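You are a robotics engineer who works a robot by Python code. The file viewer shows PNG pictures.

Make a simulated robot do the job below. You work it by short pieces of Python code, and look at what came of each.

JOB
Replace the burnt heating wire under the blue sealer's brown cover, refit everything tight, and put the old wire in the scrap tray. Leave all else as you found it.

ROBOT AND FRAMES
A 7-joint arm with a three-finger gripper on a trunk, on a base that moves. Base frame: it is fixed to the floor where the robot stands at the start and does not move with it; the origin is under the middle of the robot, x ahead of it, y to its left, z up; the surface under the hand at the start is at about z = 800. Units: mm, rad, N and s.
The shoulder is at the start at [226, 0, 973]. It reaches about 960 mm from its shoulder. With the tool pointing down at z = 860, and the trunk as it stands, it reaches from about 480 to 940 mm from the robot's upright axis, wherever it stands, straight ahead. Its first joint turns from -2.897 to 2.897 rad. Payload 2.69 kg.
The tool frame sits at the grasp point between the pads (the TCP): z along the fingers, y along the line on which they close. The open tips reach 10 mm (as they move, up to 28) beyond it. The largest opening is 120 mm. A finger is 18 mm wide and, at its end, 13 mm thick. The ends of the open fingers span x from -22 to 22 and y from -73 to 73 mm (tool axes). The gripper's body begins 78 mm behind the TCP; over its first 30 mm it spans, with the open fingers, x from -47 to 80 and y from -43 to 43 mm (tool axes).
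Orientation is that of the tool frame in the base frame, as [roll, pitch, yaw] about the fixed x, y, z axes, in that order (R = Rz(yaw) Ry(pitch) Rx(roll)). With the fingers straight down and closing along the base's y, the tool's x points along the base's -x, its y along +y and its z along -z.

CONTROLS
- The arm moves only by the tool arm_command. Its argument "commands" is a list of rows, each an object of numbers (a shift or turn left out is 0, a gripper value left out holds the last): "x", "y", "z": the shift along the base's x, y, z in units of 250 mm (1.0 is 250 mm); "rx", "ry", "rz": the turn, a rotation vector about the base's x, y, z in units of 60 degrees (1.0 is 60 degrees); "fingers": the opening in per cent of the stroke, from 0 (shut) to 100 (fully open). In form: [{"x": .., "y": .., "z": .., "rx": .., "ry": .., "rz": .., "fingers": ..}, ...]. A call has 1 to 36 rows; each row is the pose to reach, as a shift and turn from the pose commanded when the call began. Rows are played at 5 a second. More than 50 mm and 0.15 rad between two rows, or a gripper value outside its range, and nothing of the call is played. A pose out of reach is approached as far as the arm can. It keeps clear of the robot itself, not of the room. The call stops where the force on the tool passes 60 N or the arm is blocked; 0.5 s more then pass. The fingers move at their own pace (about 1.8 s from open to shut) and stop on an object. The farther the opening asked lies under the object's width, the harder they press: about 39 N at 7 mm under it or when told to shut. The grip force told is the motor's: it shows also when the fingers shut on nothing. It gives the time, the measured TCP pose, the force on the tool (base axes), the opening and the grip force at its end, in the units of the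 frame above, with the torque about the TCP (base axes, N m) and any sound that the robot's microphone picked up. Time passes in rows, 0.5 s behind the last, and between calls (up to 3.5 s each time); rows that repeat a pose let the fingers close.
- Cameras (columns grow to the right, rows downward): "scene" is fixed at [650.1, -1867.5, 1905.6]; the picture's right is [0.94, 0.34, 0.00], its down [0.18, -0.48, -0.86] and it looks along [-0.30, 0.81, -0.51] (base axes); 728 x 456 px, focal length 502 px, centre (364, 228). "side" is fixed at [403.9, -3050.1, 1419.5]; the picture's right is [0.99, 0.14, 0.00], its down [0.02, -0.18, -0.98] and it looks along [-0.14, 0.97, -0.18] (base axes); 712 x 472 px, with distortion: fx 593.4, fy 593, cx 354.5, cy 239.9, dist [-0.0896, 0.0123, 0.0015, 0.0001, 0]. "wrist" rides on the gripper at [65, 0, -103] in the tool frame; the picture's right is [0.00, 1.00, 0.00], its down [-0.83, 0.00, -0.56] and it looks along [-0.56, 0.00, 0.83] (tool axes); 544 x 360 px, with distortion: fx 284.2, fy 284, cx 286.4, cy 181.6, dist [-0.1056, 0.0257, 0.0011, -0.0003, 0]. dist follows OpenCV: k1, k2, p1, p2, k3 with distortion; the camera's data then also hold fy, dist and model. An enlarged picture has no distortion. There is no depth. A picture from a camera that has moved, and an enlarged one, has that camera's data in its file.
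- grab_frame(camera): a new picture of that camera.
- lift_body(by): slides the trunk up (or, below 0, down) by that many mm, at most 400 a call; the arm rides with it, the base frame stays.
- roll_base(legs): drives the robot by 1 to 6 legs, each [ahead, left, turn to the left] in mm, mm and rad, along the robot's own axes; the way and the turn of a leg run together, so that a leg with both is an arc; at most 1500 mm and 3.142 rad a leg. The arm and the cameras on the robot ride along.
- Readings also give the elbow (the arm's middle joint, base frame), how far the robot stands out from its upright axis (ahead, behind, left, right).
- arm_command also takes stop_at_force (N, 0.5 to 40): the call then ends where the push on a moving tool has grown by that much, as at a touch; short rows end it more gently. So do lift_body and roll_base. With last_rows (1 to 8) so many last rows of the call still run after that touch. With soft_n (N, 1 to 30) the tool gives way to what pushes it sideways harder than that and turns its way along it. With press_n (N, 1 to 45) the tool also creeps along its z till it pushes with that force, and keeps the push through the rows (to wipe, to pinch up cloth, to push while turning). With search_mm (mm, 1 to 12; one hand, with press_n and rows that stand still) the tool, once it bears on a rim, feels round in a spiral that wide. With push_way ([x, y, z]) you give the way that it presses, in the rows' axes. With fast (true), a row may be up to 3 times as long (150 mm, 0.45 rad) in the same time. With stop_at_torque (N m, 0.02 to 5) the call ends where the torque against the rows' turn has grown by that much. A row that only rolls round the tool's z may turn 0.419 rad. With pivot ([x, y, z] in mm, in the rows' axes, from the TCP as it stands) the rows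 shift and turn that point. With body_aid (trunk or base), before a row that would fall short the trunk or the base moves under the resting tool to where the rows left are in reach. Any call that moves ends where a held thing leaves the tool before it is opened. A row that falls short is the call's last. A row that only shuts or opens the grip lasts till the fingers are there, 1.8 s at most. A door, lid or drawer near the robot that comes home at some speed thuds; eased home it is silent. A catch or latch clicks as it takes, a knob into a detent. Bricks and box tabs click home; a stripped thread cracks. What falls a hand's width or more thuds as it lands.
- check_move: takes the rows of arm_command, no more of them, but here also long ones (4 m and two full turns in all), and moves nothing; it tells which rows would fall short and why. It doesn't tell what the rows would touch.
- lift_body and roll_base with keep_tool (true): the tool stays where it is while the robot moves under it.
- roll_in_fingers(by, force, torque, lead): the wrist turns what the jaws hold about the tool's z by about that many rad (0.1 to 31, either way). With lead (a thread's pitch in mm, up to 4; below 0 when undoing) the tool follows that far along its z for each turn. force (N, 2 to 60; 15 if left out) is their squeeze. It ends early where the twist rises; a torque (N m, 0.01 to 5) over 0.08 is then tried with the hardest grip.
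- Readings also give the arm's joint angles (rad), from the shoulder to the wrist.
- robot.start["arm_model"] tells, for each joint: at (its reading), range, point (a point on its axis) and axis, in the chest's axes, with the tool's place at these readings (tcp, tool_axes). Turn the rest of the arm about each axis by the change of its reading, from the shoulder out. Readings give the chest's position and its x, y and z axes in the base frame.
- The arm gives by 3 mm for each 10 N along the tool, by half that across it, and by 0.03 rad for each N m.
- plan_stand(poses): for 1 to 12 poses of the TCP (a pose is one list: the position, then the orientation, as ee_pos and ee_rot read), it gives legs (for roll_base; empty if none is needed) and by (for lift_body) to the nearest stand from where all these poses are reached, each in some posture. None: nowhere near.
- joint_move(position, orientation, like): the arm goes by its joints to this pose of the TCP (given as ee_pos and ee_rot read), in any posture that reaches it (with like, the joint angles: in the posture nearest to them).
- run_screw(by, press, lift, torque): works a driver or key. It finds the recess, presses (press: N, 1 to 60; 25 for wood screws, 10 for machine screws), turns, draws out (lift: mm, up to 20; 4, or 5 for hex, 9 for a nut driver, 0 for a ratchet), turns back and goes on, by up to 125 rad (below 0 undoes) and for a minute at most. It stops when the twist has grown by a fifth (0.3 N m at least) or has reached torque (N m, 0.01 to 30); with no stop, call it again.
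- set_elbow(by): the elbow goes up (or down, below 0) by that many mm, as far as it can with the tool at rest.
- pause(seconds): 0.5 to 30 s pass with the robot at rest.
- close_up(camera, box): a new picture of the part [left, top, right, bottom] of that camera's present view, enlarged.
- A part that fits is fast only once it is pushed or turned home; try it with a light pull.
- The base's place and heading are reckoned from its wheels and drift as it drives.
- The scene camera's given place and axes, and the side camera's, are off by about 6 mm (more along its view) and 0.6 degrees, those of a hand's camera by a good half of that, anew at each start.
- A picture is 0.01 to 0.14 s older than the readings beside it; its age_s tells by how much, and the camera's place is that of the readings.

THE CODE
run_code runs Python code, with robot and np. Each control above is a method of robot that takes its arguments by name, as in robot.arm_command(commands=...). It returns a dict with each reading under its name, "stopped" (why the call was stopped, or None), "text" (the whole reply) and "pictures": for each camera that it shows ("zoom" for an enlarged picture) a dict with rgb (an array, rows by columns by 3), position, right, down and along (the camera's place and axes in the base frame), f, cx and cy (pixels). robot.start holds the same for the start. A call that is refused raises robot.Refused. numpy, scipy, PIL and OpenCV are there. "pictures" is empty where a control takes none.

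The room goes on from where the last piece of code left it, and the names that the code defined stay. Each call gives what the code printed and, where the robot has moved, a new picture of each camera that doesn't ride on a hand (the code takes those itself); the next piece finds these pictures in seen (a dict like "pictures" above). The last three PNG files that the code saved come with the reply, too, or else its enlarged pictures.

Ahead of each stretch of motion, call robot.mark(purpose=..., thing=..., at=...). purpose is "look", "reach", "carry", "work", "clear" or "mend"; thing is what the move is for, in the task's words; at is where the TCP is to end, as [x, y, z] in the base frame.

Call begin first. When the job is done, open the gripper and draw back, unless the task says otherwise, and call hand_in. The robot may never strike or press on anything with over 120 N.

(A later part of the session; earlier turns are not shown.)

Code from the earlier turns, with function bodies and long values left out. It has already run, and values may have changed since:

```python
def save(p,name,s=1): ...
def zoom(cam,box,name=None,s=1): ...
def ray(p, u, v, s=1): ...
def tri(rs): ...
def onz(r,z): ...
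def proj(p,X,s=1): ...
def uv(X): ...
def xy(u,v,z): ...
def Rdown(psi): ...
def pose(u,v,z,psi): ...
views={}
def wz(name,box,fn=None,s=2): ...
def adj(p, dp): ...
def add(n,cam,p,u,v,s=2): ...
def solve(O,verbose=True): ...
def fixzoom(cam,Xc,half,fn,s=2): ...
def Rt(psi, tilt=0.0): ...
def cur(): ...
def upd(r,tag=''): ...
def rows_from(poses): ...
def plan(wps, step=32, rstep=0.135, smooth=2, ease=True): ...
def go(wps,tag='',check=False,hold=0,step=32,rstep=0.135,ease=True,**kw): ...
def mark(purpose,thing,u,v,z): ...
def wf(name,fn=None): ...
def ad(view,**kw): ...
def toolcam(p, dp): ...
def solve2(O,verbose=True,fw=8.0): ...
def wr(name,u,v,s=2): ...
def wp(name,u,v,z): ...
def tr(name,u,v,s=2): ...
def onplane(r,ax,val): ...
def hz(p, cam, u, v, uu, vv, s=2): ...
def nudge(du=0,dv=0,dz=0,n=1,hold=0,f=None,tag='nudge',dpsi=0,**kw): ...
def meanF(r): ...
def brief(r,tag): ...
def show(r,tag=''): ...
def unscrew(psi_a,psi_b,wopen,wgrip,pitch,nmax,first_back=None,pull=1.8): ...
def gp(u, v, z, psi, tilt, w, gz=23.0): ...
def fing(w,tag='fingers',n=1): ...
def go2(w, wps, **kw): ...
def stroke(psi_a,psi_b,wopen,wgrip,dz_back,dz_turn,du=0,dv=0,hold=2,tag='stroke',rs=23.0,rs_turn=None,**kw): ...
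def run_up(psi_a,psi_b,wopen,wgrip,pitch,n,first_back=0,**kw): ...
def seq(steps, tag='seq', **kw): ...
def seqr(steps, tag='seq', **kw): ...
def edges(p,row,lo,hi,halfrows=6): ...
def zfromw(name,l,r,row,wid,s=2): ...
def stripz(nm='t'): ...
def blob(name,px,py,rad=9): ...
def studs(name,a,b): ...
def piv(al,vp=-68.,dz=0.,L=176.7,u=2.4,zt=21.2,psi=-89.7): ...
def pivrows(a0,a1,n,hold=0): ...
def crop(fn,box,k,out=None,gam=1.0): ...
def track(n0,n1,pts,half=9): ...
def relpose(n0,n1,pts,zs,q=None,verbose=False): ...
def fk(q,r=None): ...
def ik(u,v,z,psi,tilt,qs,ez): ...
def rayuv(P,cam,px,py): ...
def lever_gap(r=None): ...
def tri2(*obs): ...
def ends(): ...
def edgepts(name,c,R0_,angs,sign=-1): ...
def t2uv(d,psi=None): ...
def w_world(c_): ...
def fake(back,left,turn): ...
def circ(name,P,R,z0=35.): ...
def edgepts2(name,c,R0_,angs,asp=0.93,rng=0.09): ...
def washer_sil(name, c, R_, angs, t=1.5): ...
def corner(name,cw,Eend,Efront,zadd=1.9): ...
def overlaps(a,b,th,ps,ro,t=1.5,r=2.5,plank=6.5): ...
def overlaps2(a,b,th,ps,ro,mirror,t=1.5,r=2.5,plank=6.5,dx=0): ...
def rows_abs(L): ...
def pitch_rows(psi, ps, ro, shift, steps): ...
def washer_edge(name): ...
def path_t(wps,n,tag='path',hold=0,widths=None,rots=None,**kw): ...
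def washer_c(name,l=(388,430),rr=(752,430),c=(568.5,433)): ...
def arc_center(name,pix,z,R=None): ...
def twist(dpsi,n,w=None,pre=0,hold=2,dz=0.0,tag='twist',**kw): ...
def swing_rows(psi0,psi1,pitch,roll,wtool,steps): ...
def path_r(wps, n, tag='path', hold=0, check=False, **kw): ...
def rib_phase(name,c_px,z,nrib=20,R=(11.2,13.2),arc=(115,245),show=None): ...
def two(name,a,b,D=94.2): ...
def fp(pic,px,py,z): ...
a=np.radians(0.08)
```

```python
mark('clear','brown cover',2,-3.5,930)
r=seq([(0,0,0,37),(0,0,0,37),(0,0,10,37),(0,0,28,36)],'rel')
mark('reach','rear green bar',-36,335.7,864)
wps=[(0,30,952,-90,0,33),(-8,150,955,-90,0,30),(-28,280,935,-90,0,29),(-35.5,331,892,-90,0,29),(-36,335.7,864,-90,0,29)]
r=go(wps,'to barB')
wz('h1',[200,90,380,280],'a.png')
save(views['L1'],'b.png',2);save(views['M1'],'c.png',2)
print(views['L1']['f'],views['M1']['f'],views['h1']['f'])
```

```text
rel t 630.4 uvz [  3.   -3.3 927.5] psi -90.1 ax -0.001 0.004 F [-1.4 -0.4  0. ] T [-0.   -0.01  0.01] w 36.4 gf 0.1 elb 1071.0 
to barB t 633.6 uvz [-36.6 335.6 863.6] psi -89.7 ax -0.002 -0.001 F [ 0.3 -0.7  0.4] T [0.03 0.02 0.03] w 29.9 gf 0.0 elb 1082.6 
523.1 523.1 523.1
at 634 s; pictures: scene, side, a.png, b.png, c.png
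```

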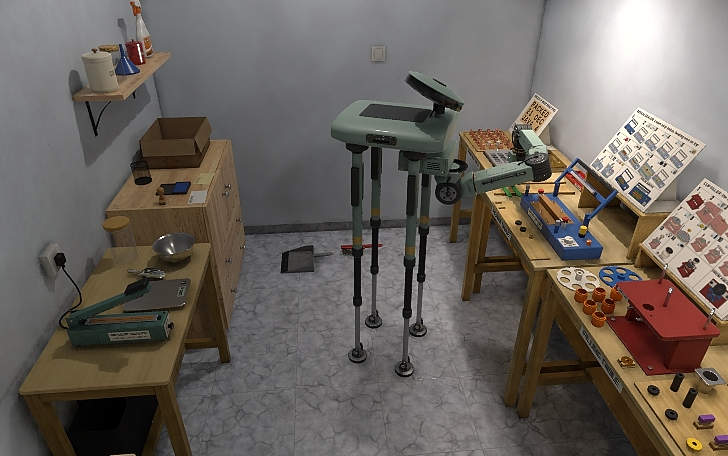

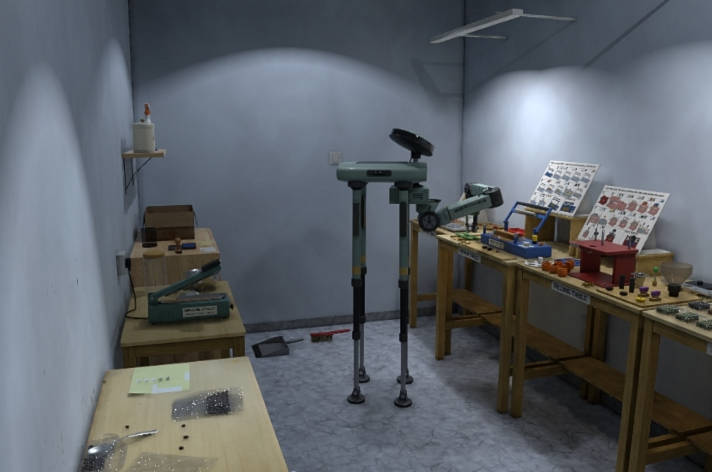

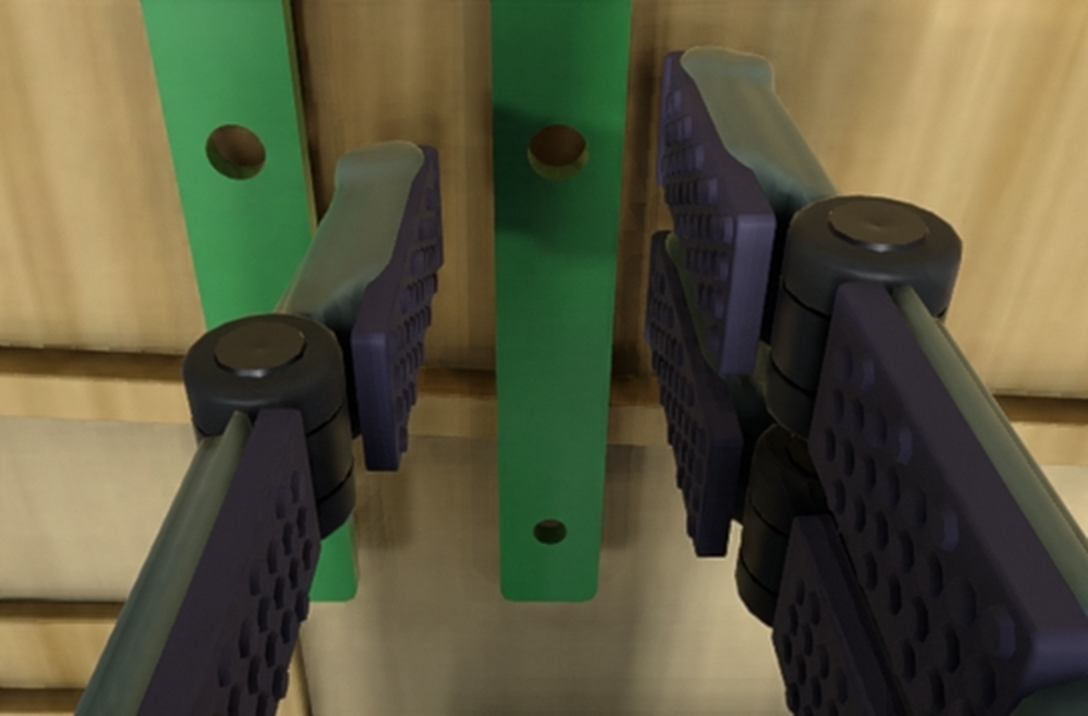

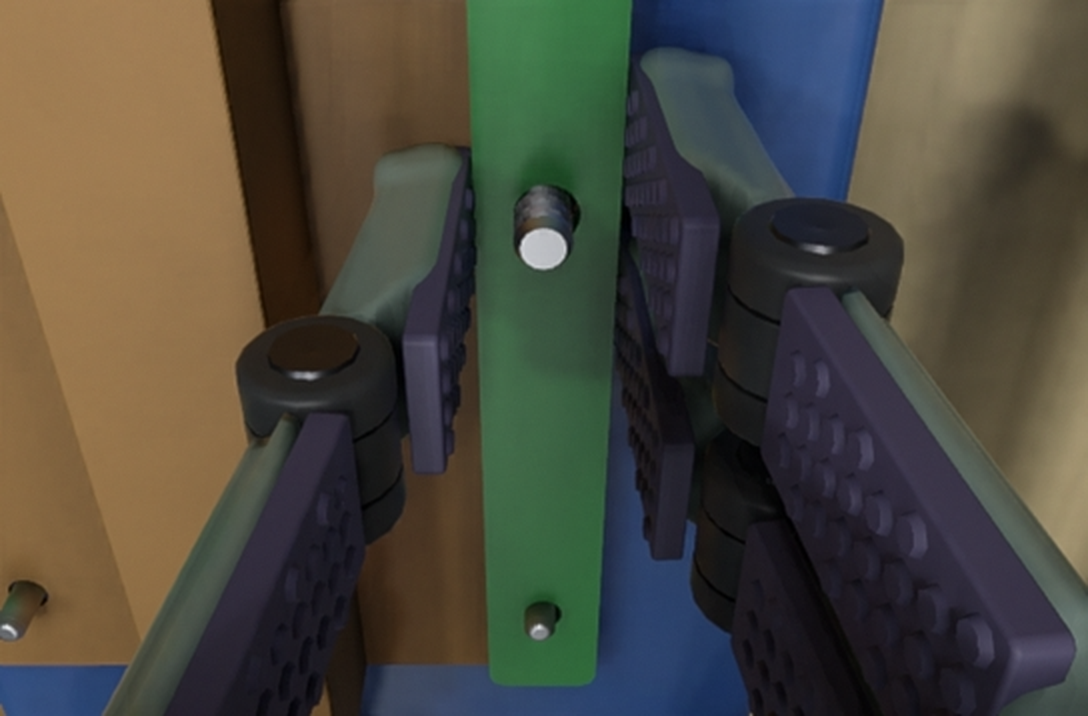

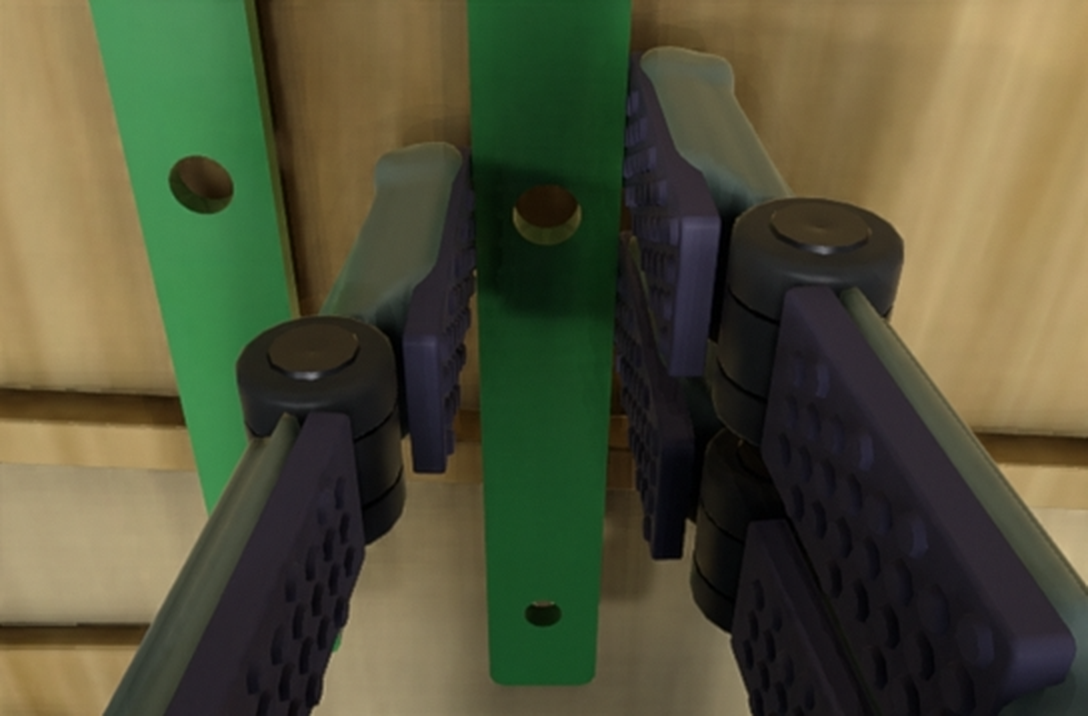

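```python
def barpose(name,a,b,z):
    pa=onplane(tr(name,*a),2,z);pb=onplane(tr(name,*b),2,z)
    return pa,np.linalg.norm(pa-pb),np.degrees(np.arctan2(pa[1]-pb[1],pa[0]-pb[0]))
m=barpose('M1',(547,214),(543,613),25.0);print(m)
for z in (45.6,46.6,47.6): print(barpose('h1',(558,153),(549.5,531),z))
```

```text
(array([ 0.61, -0.12, 25.  ]), np.float64(79.17576737904784), np.float64(0.06178982616772884))
(array([ 0.6 ,  1.81, 45.6 ]), np.float64(78.97503476442222), np.float64(0.4107154411730308))
(array([ 0.17,  1.83, 46.6 ]), np.float64(79.5043675279951), np.float64(0.4107154411730313))
(array([-0.27,  1.86, 47.6 ]), np.float64(80.03370029156802), np.float64(0.41071544117303166))
at 634 s; pictures: none, as the robot has not moved
```

```python
mark('reach','rear green bar',-34.7,335.2,842)
a=np.radians(-0.3)
r=seqr([(1.2,-0.25,-8,0,0,a,28),(1.9,-0.4,-17,0,0,a,28),(1.9,-0.4,-21.6,0,0,a,28),(1.9,-0.4,-21.6,0,0,a,28),(1.9,-0.4,-21.6,0,0,a,14),(1.9,-0.4,-21.6,0,0,a,14),(1.9,-0.4,-21.6,0,0,a,14)],'grip barB')
wz('h2',[200,90,380,280],'c.png')
if 18.5<r['gripper_width']<21 and r['gripper_force']>15:
    mark('carry','rear green bar',49,-3,890)
    wps=[(-34,334,872,-90,0,None),(-22,305,940,-90,0,None),(-5,220,956,-90,0,None),(8,90,952,-90,0,None),(30,15,938,-90,0,None),(47,-2,922,-90,0,None),(49,-3,910,-90,0,None)]
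    r=go(wps,'carry barB')
    wz('h3',[200,90,380,280],'a.png')
    ps_=fixzoom('side',xy(2,-10,890),24,'b.png')
```

```text
grip barB t 636.1 uvz [-35.8 333.7 841.1] psi -90.1 ax -0.002 -0.002 F [-0.1 -0.   0. ] T [-0.06 -0.02 -0.01] w 20.0 gf 30.0 elb 1071.4 
carry barB t 639.8 uvz [ 49.3  -3.6 911.6] psi -90.1 ax 0.001 -0.002 F [ 0.6  0.4 -1.4] T [-0.    0.02 -0.02] w 20.0 gf 30.0 elb 1065.7
at 640 s; pictures: scene, side, c.png, a.png, b.png
```

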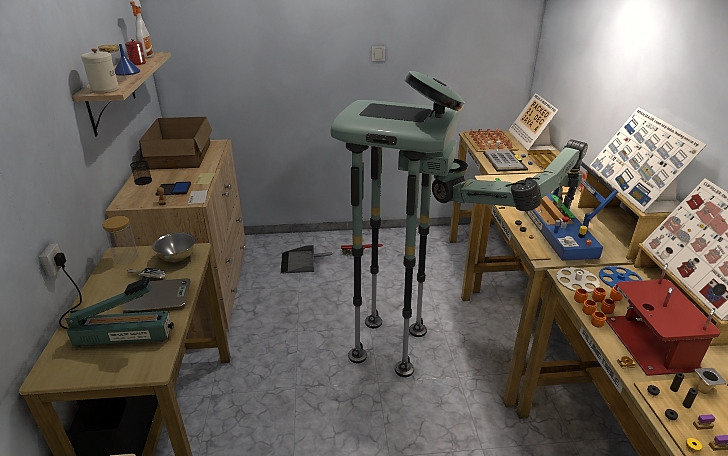

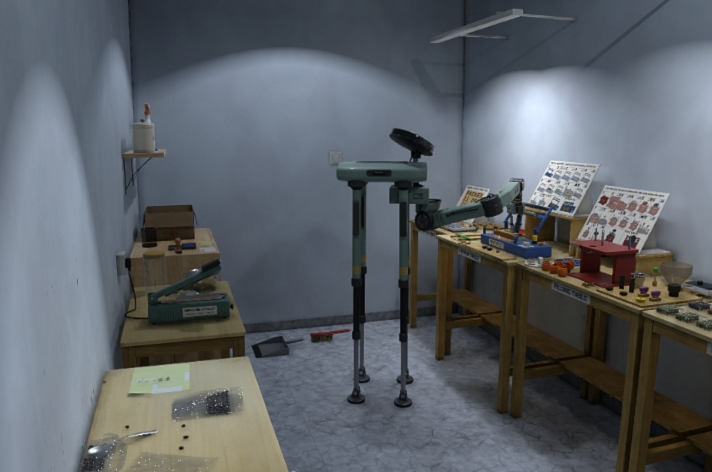

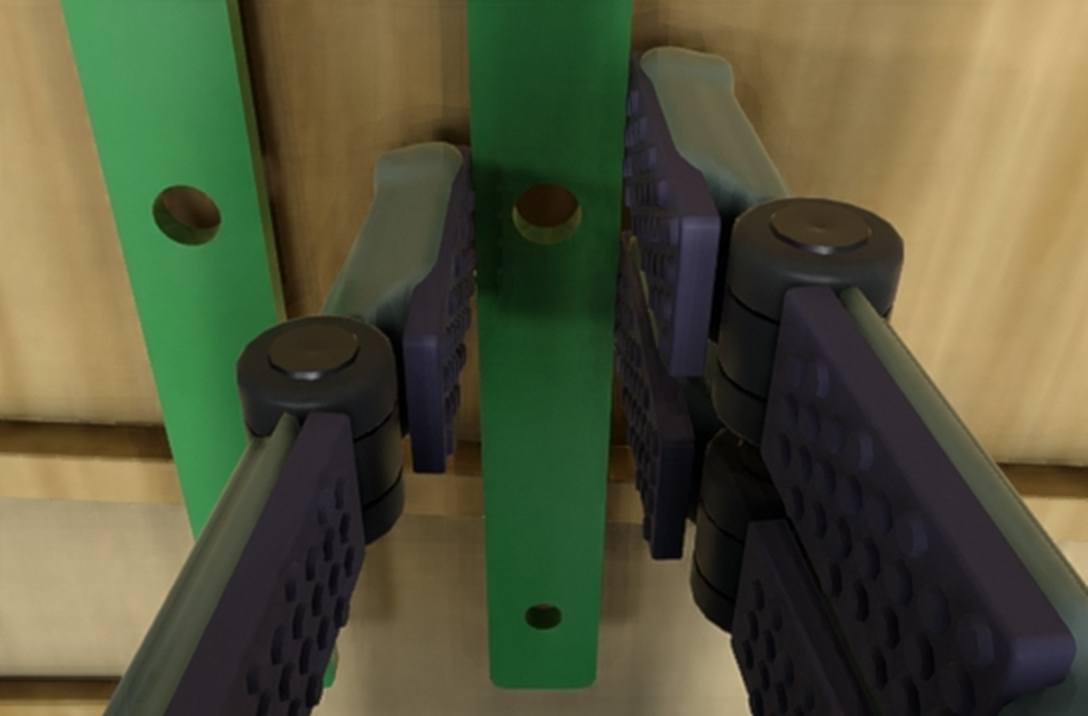

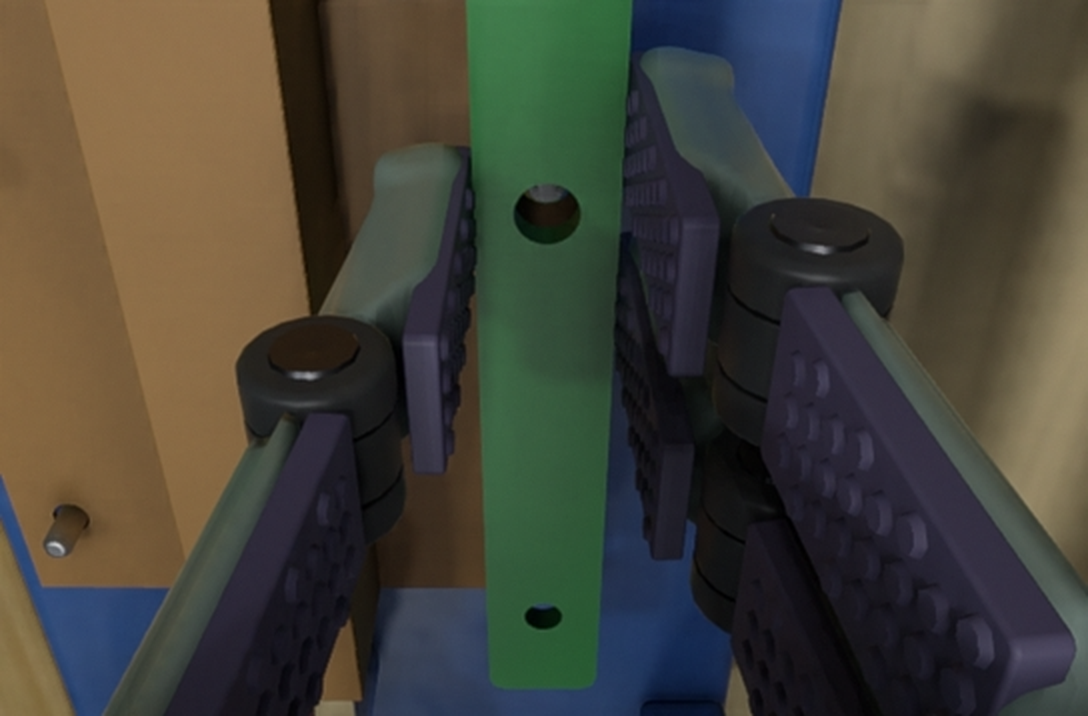

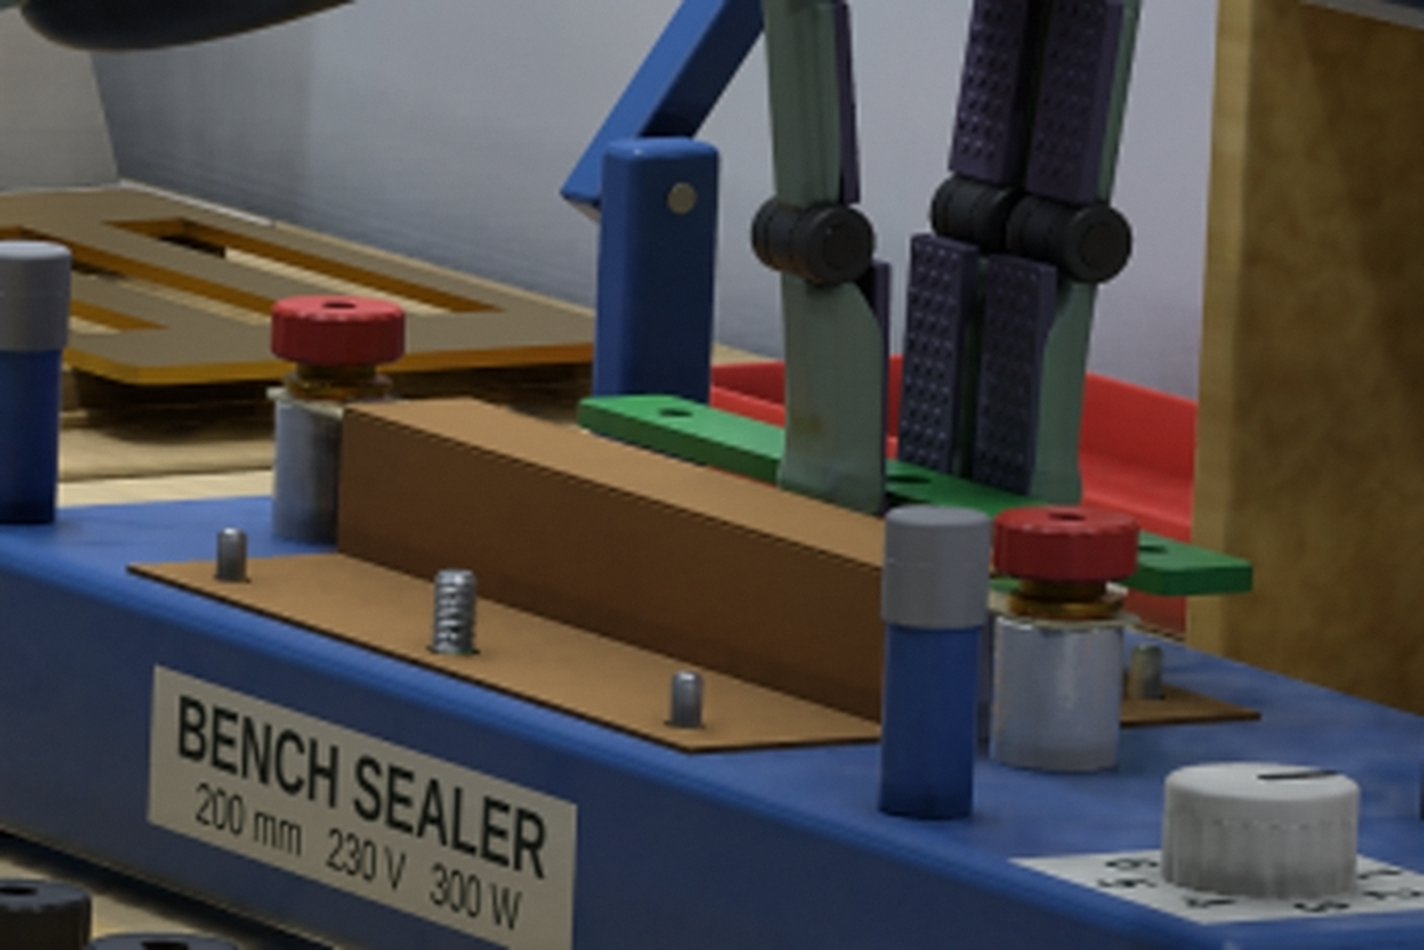

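```python
dz=21.0
for nm,pL,pH,z in (('stud',(543,249),(545,182),13.8),('pin',(12,633),(57,549),21.1),('cover end',(420,665),(430,588),30.3),('cover end2',(60,665),(100,588),30.3),('ridge edge',(213,2),(271,2),2.0),('ridge edge2',(262,320),(309,315),2.0),('deck edge',(882,2),(840,2),32.5),('deck edge2',(850,195),(812,195),32.5)):
    a_=onplane(tr('L1',*pL),2,z);b_=onplane(tr('h3',*pH),2,z+dz);print(nm,np.round(a_,2),np.round(b_-a_,2))
print(barpose('h3',(547,213),(543,616),24.6),barpose('L1',(547,214),(543,614),25.0))
crop('a.png',(490,160,610,270),8,'c.png',0.6)
```

```text
stud [ 1.29 -0.76 13.8 ] [-0.49  0.47 21.  ]
pin [-79.39 -93.79  21.1 ] [-0.4  -0.09 21.  ]
cover end [-99.17 -23.89  30.3 ] [-1.15  0.18 21.  ]
cover end2 [-99.23 -93.77  30.3 ] [-1.14  0.3  21.  ]
ridge edge [ 35.63 -33.94   2.  ] [-5.9   0.61 21.  ]
ridge edge2 [ -1.9  -34.47   2.  ] [-12.51   0.42  21.  ]
deck edge [27.03 42.74 32.5 ] [-5.9   0.71 21.  ]
deck edge2 [-0.16 43.24 32.5 ] [-10.09   0.74  21.  ]
(array([ 0.96, -0.13, 24.6 ]), np.float64(79.859234814107), np.float64(0.05695905535630767)) (array([ 0.61, -0.12, 25.  ]), np.float64(79.43575010369254), np.float64(0.060496733941417115))
at 640 s; pictures: c.png
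```

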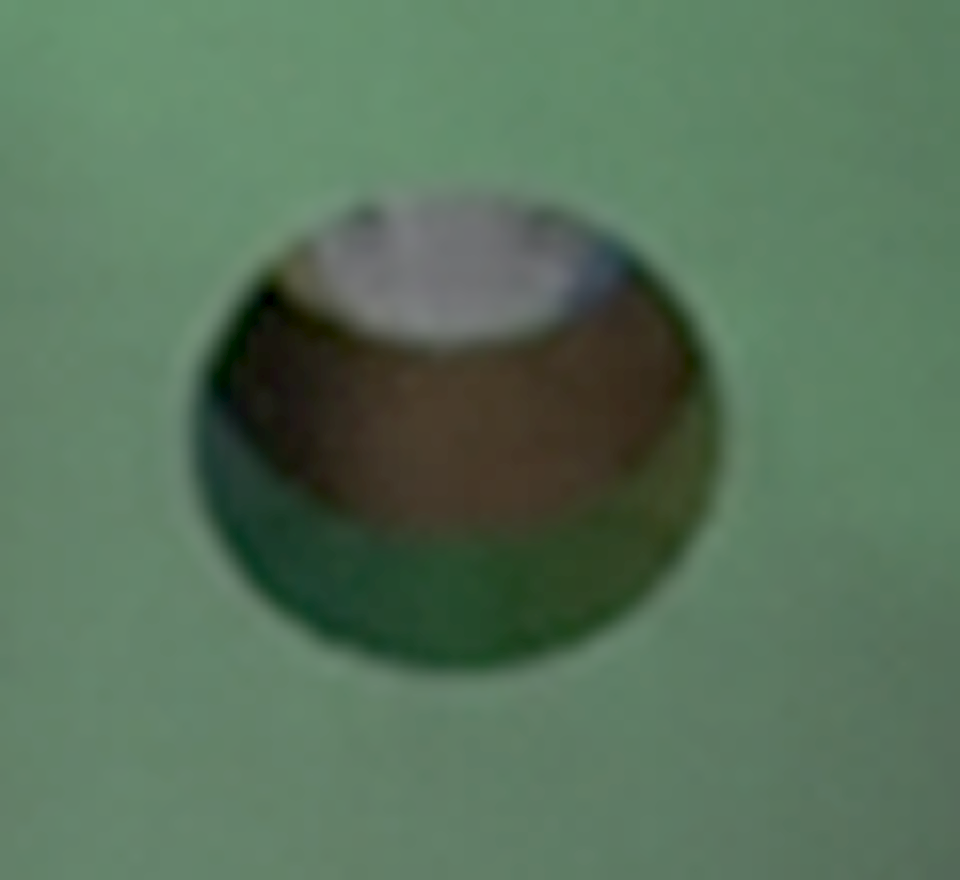

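```python
r=seq([(-0.15,-0.15,-k,None) for k in (2.5,5,7.5,10,12.5,15,17.5,20,22,24)],'barB seat',stop_at_force=4)
wz('h4',[200,90,380,280],'a.png')
ps_=fixzoom('side',xy(2,-10,890),24,'b.png')
```

```text
barB seat t 642.5 uvz [ 48.9  -3.9 888.6] psi -90.1 ax -0.002 -0.002 F [0.4 0.1 0.6] T [ 0.02 -0.01  0.01] w 20.0 gf 29.9 elb 1057.7 STOP stopped in row 10: the force on the tool changed by as much as was asked; the commanded pose now lies on the row's line, as far along as the tool got
    stopped in row 10: the force on the tool changed by as much as was asked; the commanded pose now lies on the row's line, as far along as the tool got
at 643 s; pictures: scene, side, a.png, b.png
```

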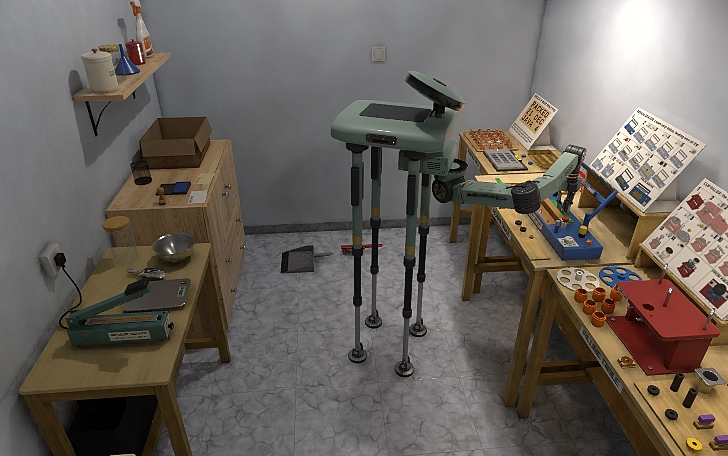

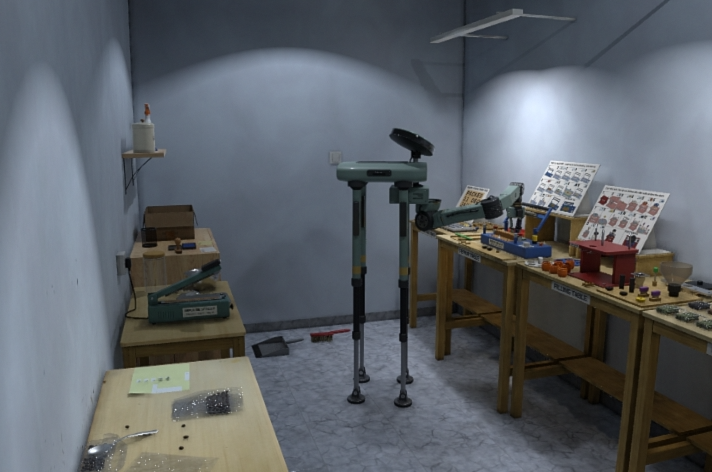

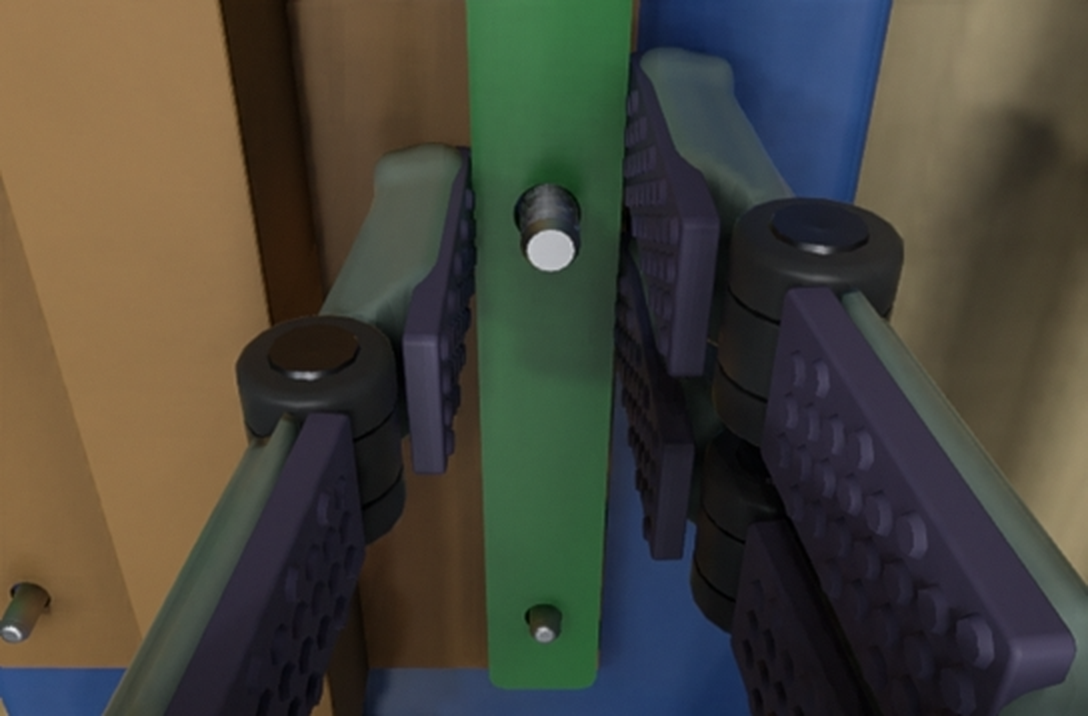

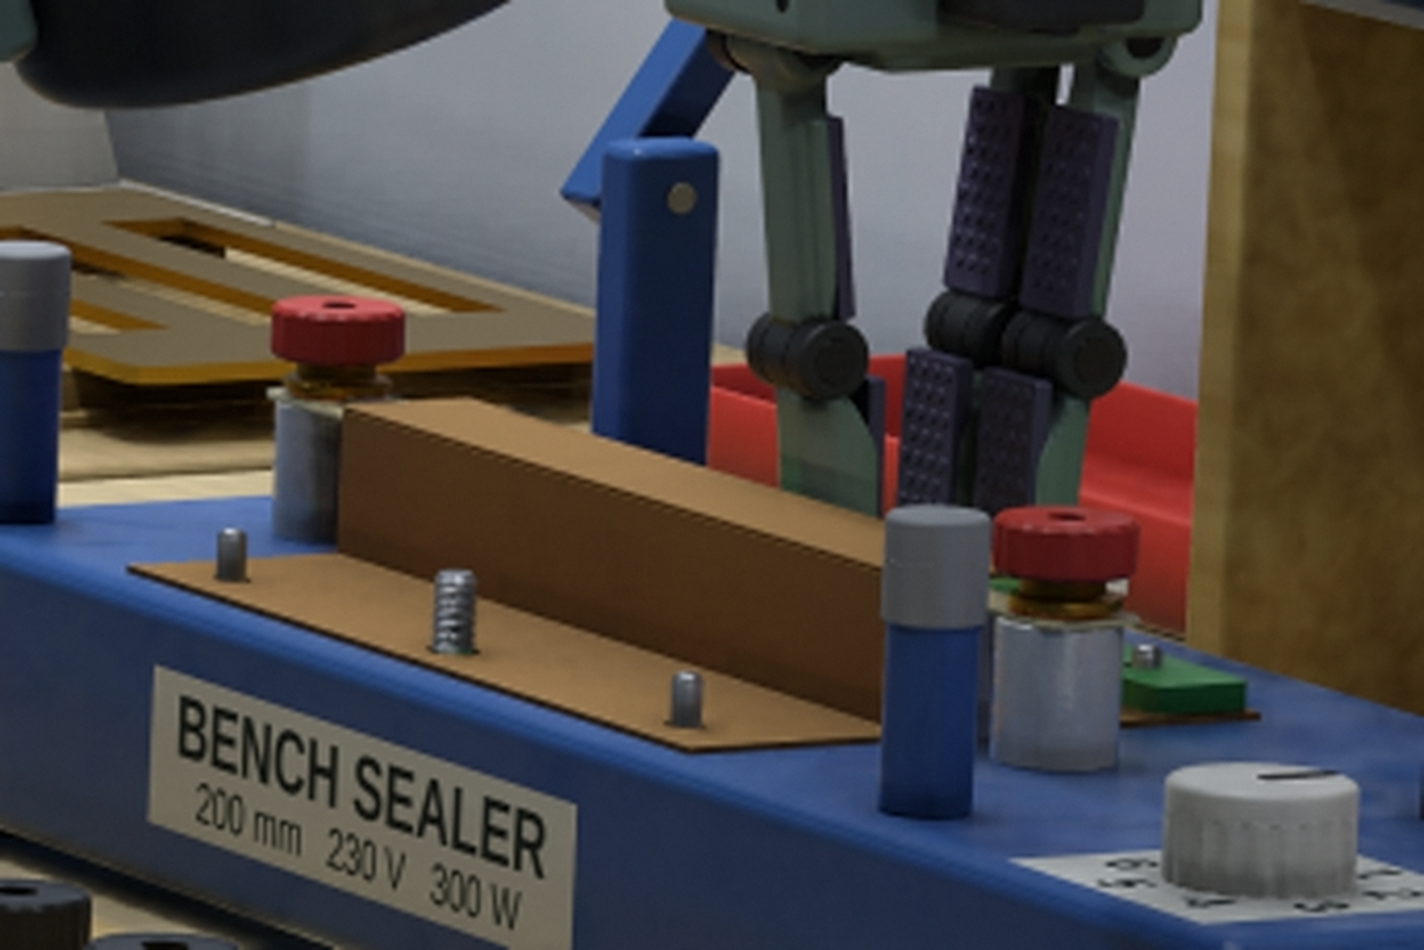

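```python
mark('clear','rear green bar',49,-3.9,920)
r=seq([(0,0,0,28),(0,0,0,28),(0,0,10,28),(-1,0,30,28)],'rel')
mark('reach','front green bar',-84,335.2,864)
wps=[(30,25,942,-90,0,29),(-10,130,956,-90,0,29),(-62,270,940,-90,0,29),(-82.5,329,893,-90,0,29),(-84,335.2,864,-90,0,29)]
r=go(wps,'to barF')
wz('i1',[200,90,380,280],'a.png')
save(views['I1'],'b.png',2);save(views['J1'],'c.png',2)
print(views['I1']['f'],views['J1']['f'])
```

```text
rel t 644.2 uvz [ 49.6  -1.7 919.5] psi -90.1 ax -0.002 -0.002 F [ 0.1 -0.   0.5] T [-0.01  0.    0.  ] w 28.1 gf 0.1 elb 1071.9 
to barF t 647.7 uvz [-85.1 334.4 863.3] psi -90.1 ax 0.002 0.005 F [ 0.8 -0.6 -1.2] T [-0.03 -0.03 -0.06] w 28.1 gf 0.0 elb 1094.1 
523.1 523.1
at 648 s; pictures: scene, side, a.png, b.png, c.png
```

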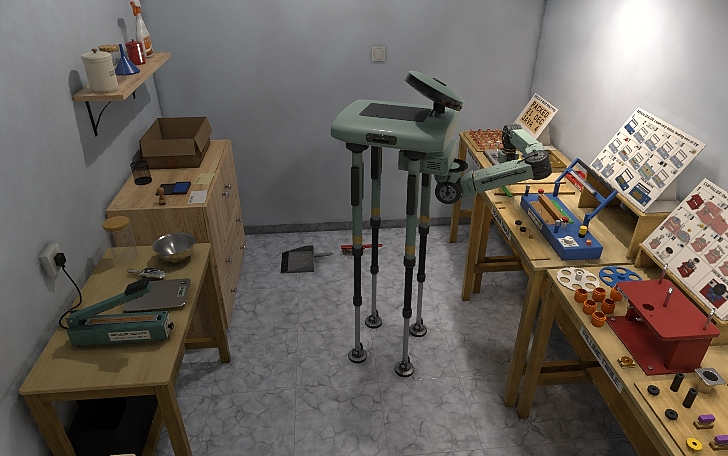

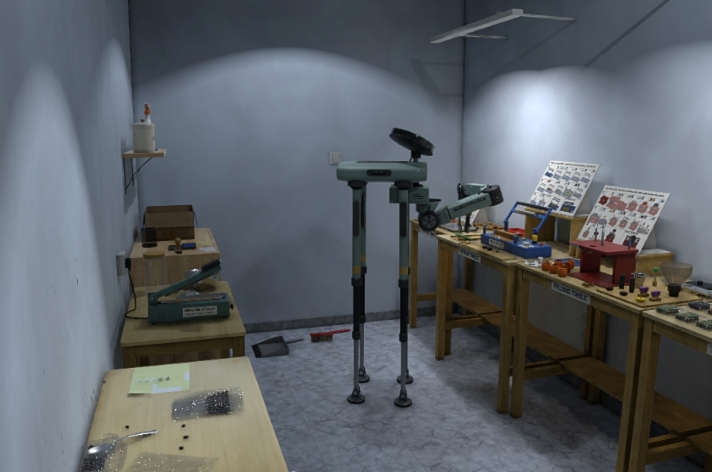

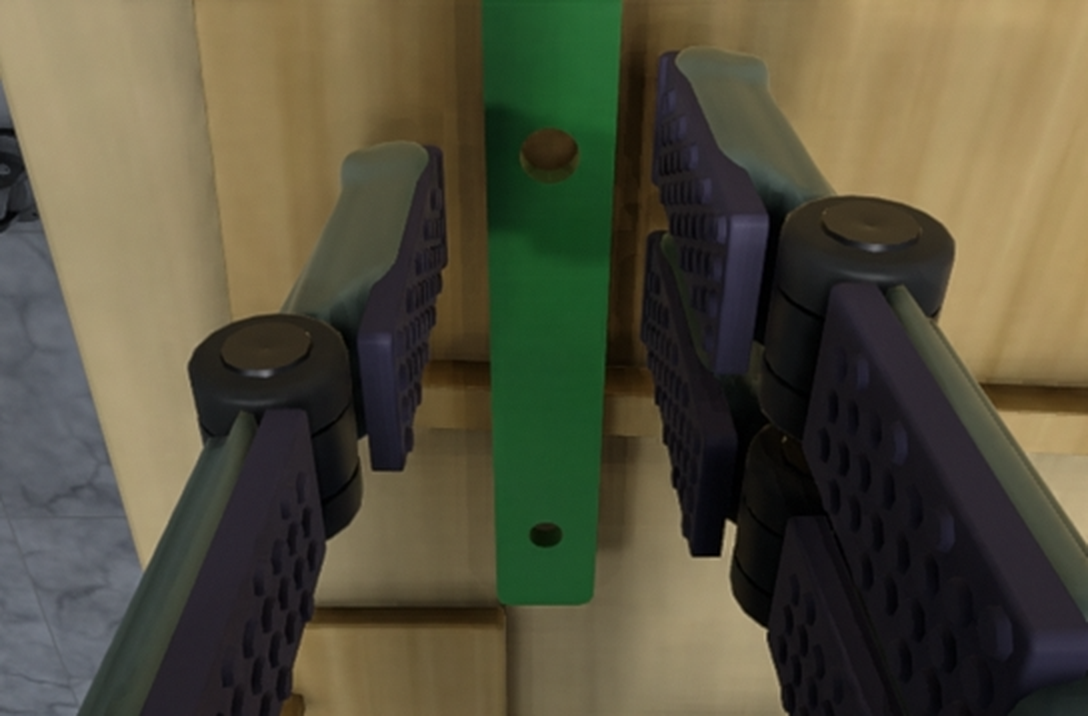

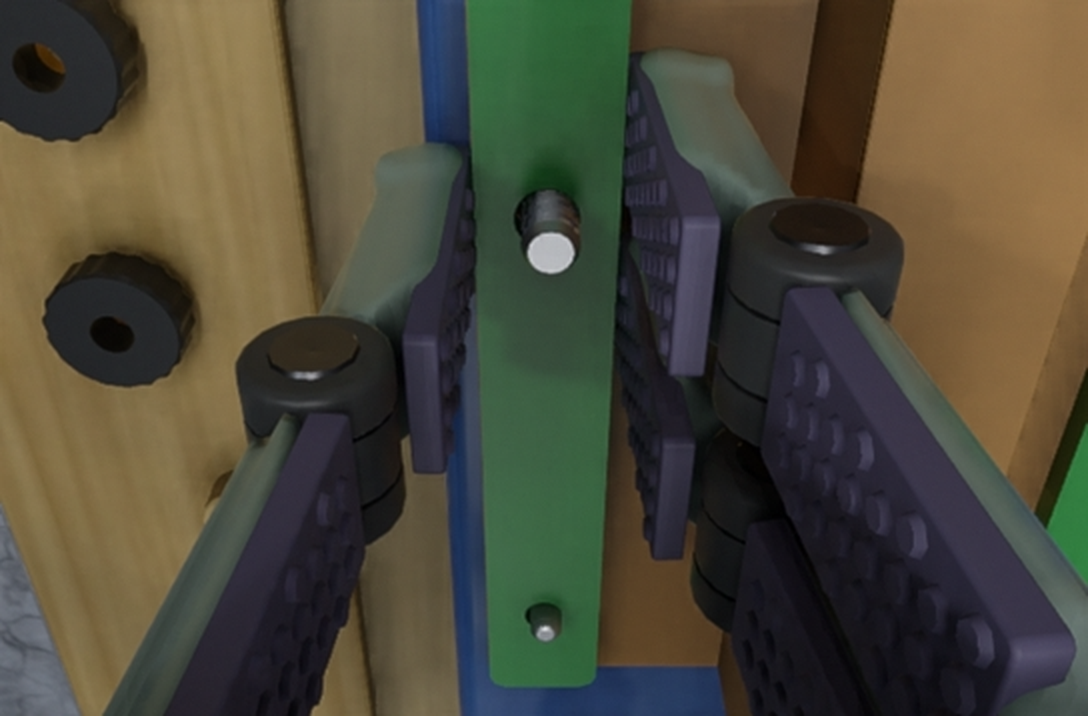

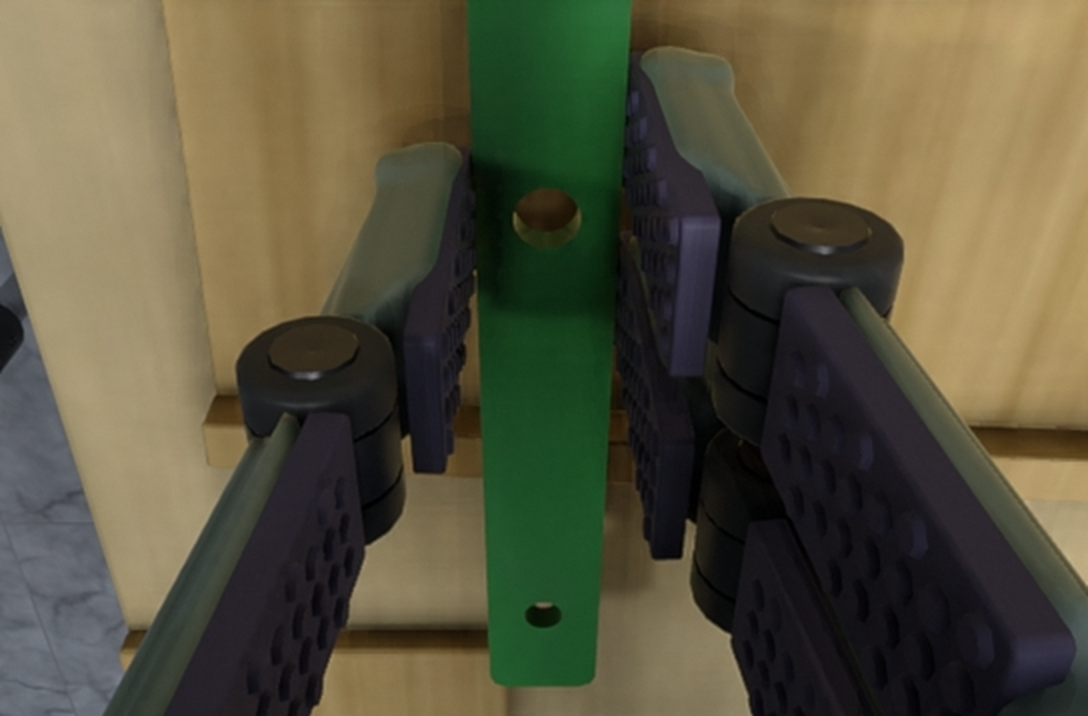

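```python
b=barpose('i1',(549.5,155),(545.5,535),46.3);d=t2uv(b[0]-np.array([0.6,-0.12,25]));print(b,d)
mark('reach','front green bar',-84.5,334.3,842)
r=seq([(d[0]*0.6,d[1]*0.6,-8,None),(d[0],d[1],-17,None),(d[0],d[1],-21.5,None),(d[0],d[1],-21.5,None),(d[0],d[1],-21.5,14),(d[0],d[1],-21.5,14),(d[0],d[1],-21.5,14)],'grip barF')
wz('i2',[200,90,380,280],'c.png')
if 18.5<r['gripper_width']<21 and r['gripper_force']>15:
    mark('carry','front green bar',-45,-3.3,890)
    wps=[(-84,333,875,-90,0,None),(-80,312,942,-90,0,None),(-70,230,960,-90,0,None),(-55,90,958,-90,0,None),(-47,15,948,-90,0,None),(-45,-2,926,-90,0,None),(-45,-3.3,910,-90,0,None)]
    r=go(wps,'carry barF')
    wz('i3',[200,90,380,280],'a.png')
    ps_=fixzoom('side',xy(2,-10,890),24,'b.png')
```

```text
(array([-0.03,  0.52, 46.3 ]), np.float64(80.0887421498776), np.float64(0.030274779396693298)) [  0.68  -0.53 -21.3 ]
grip barF t 649.7 uvz [-83.8 334.9 841.6] psi -90.1 ax 0.002 0.005 F [ 0.1 -0.1  0.1] T [-0.01 -0.02  0.01] w 20.0 gf 29.8 elb 1085.8 
carry barF t 653.4 uvz [-44.8  -3.5 911.1] psi -90.1 ax 0.002 -0.003 F [-0.2 -0.8 -0.1] T [ 0.01 -0.05  0.03] w 20.0 gf 30.1 elb 1067.0
at 653 s; pictures: scene, side, c.png, a.png, b.png
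```

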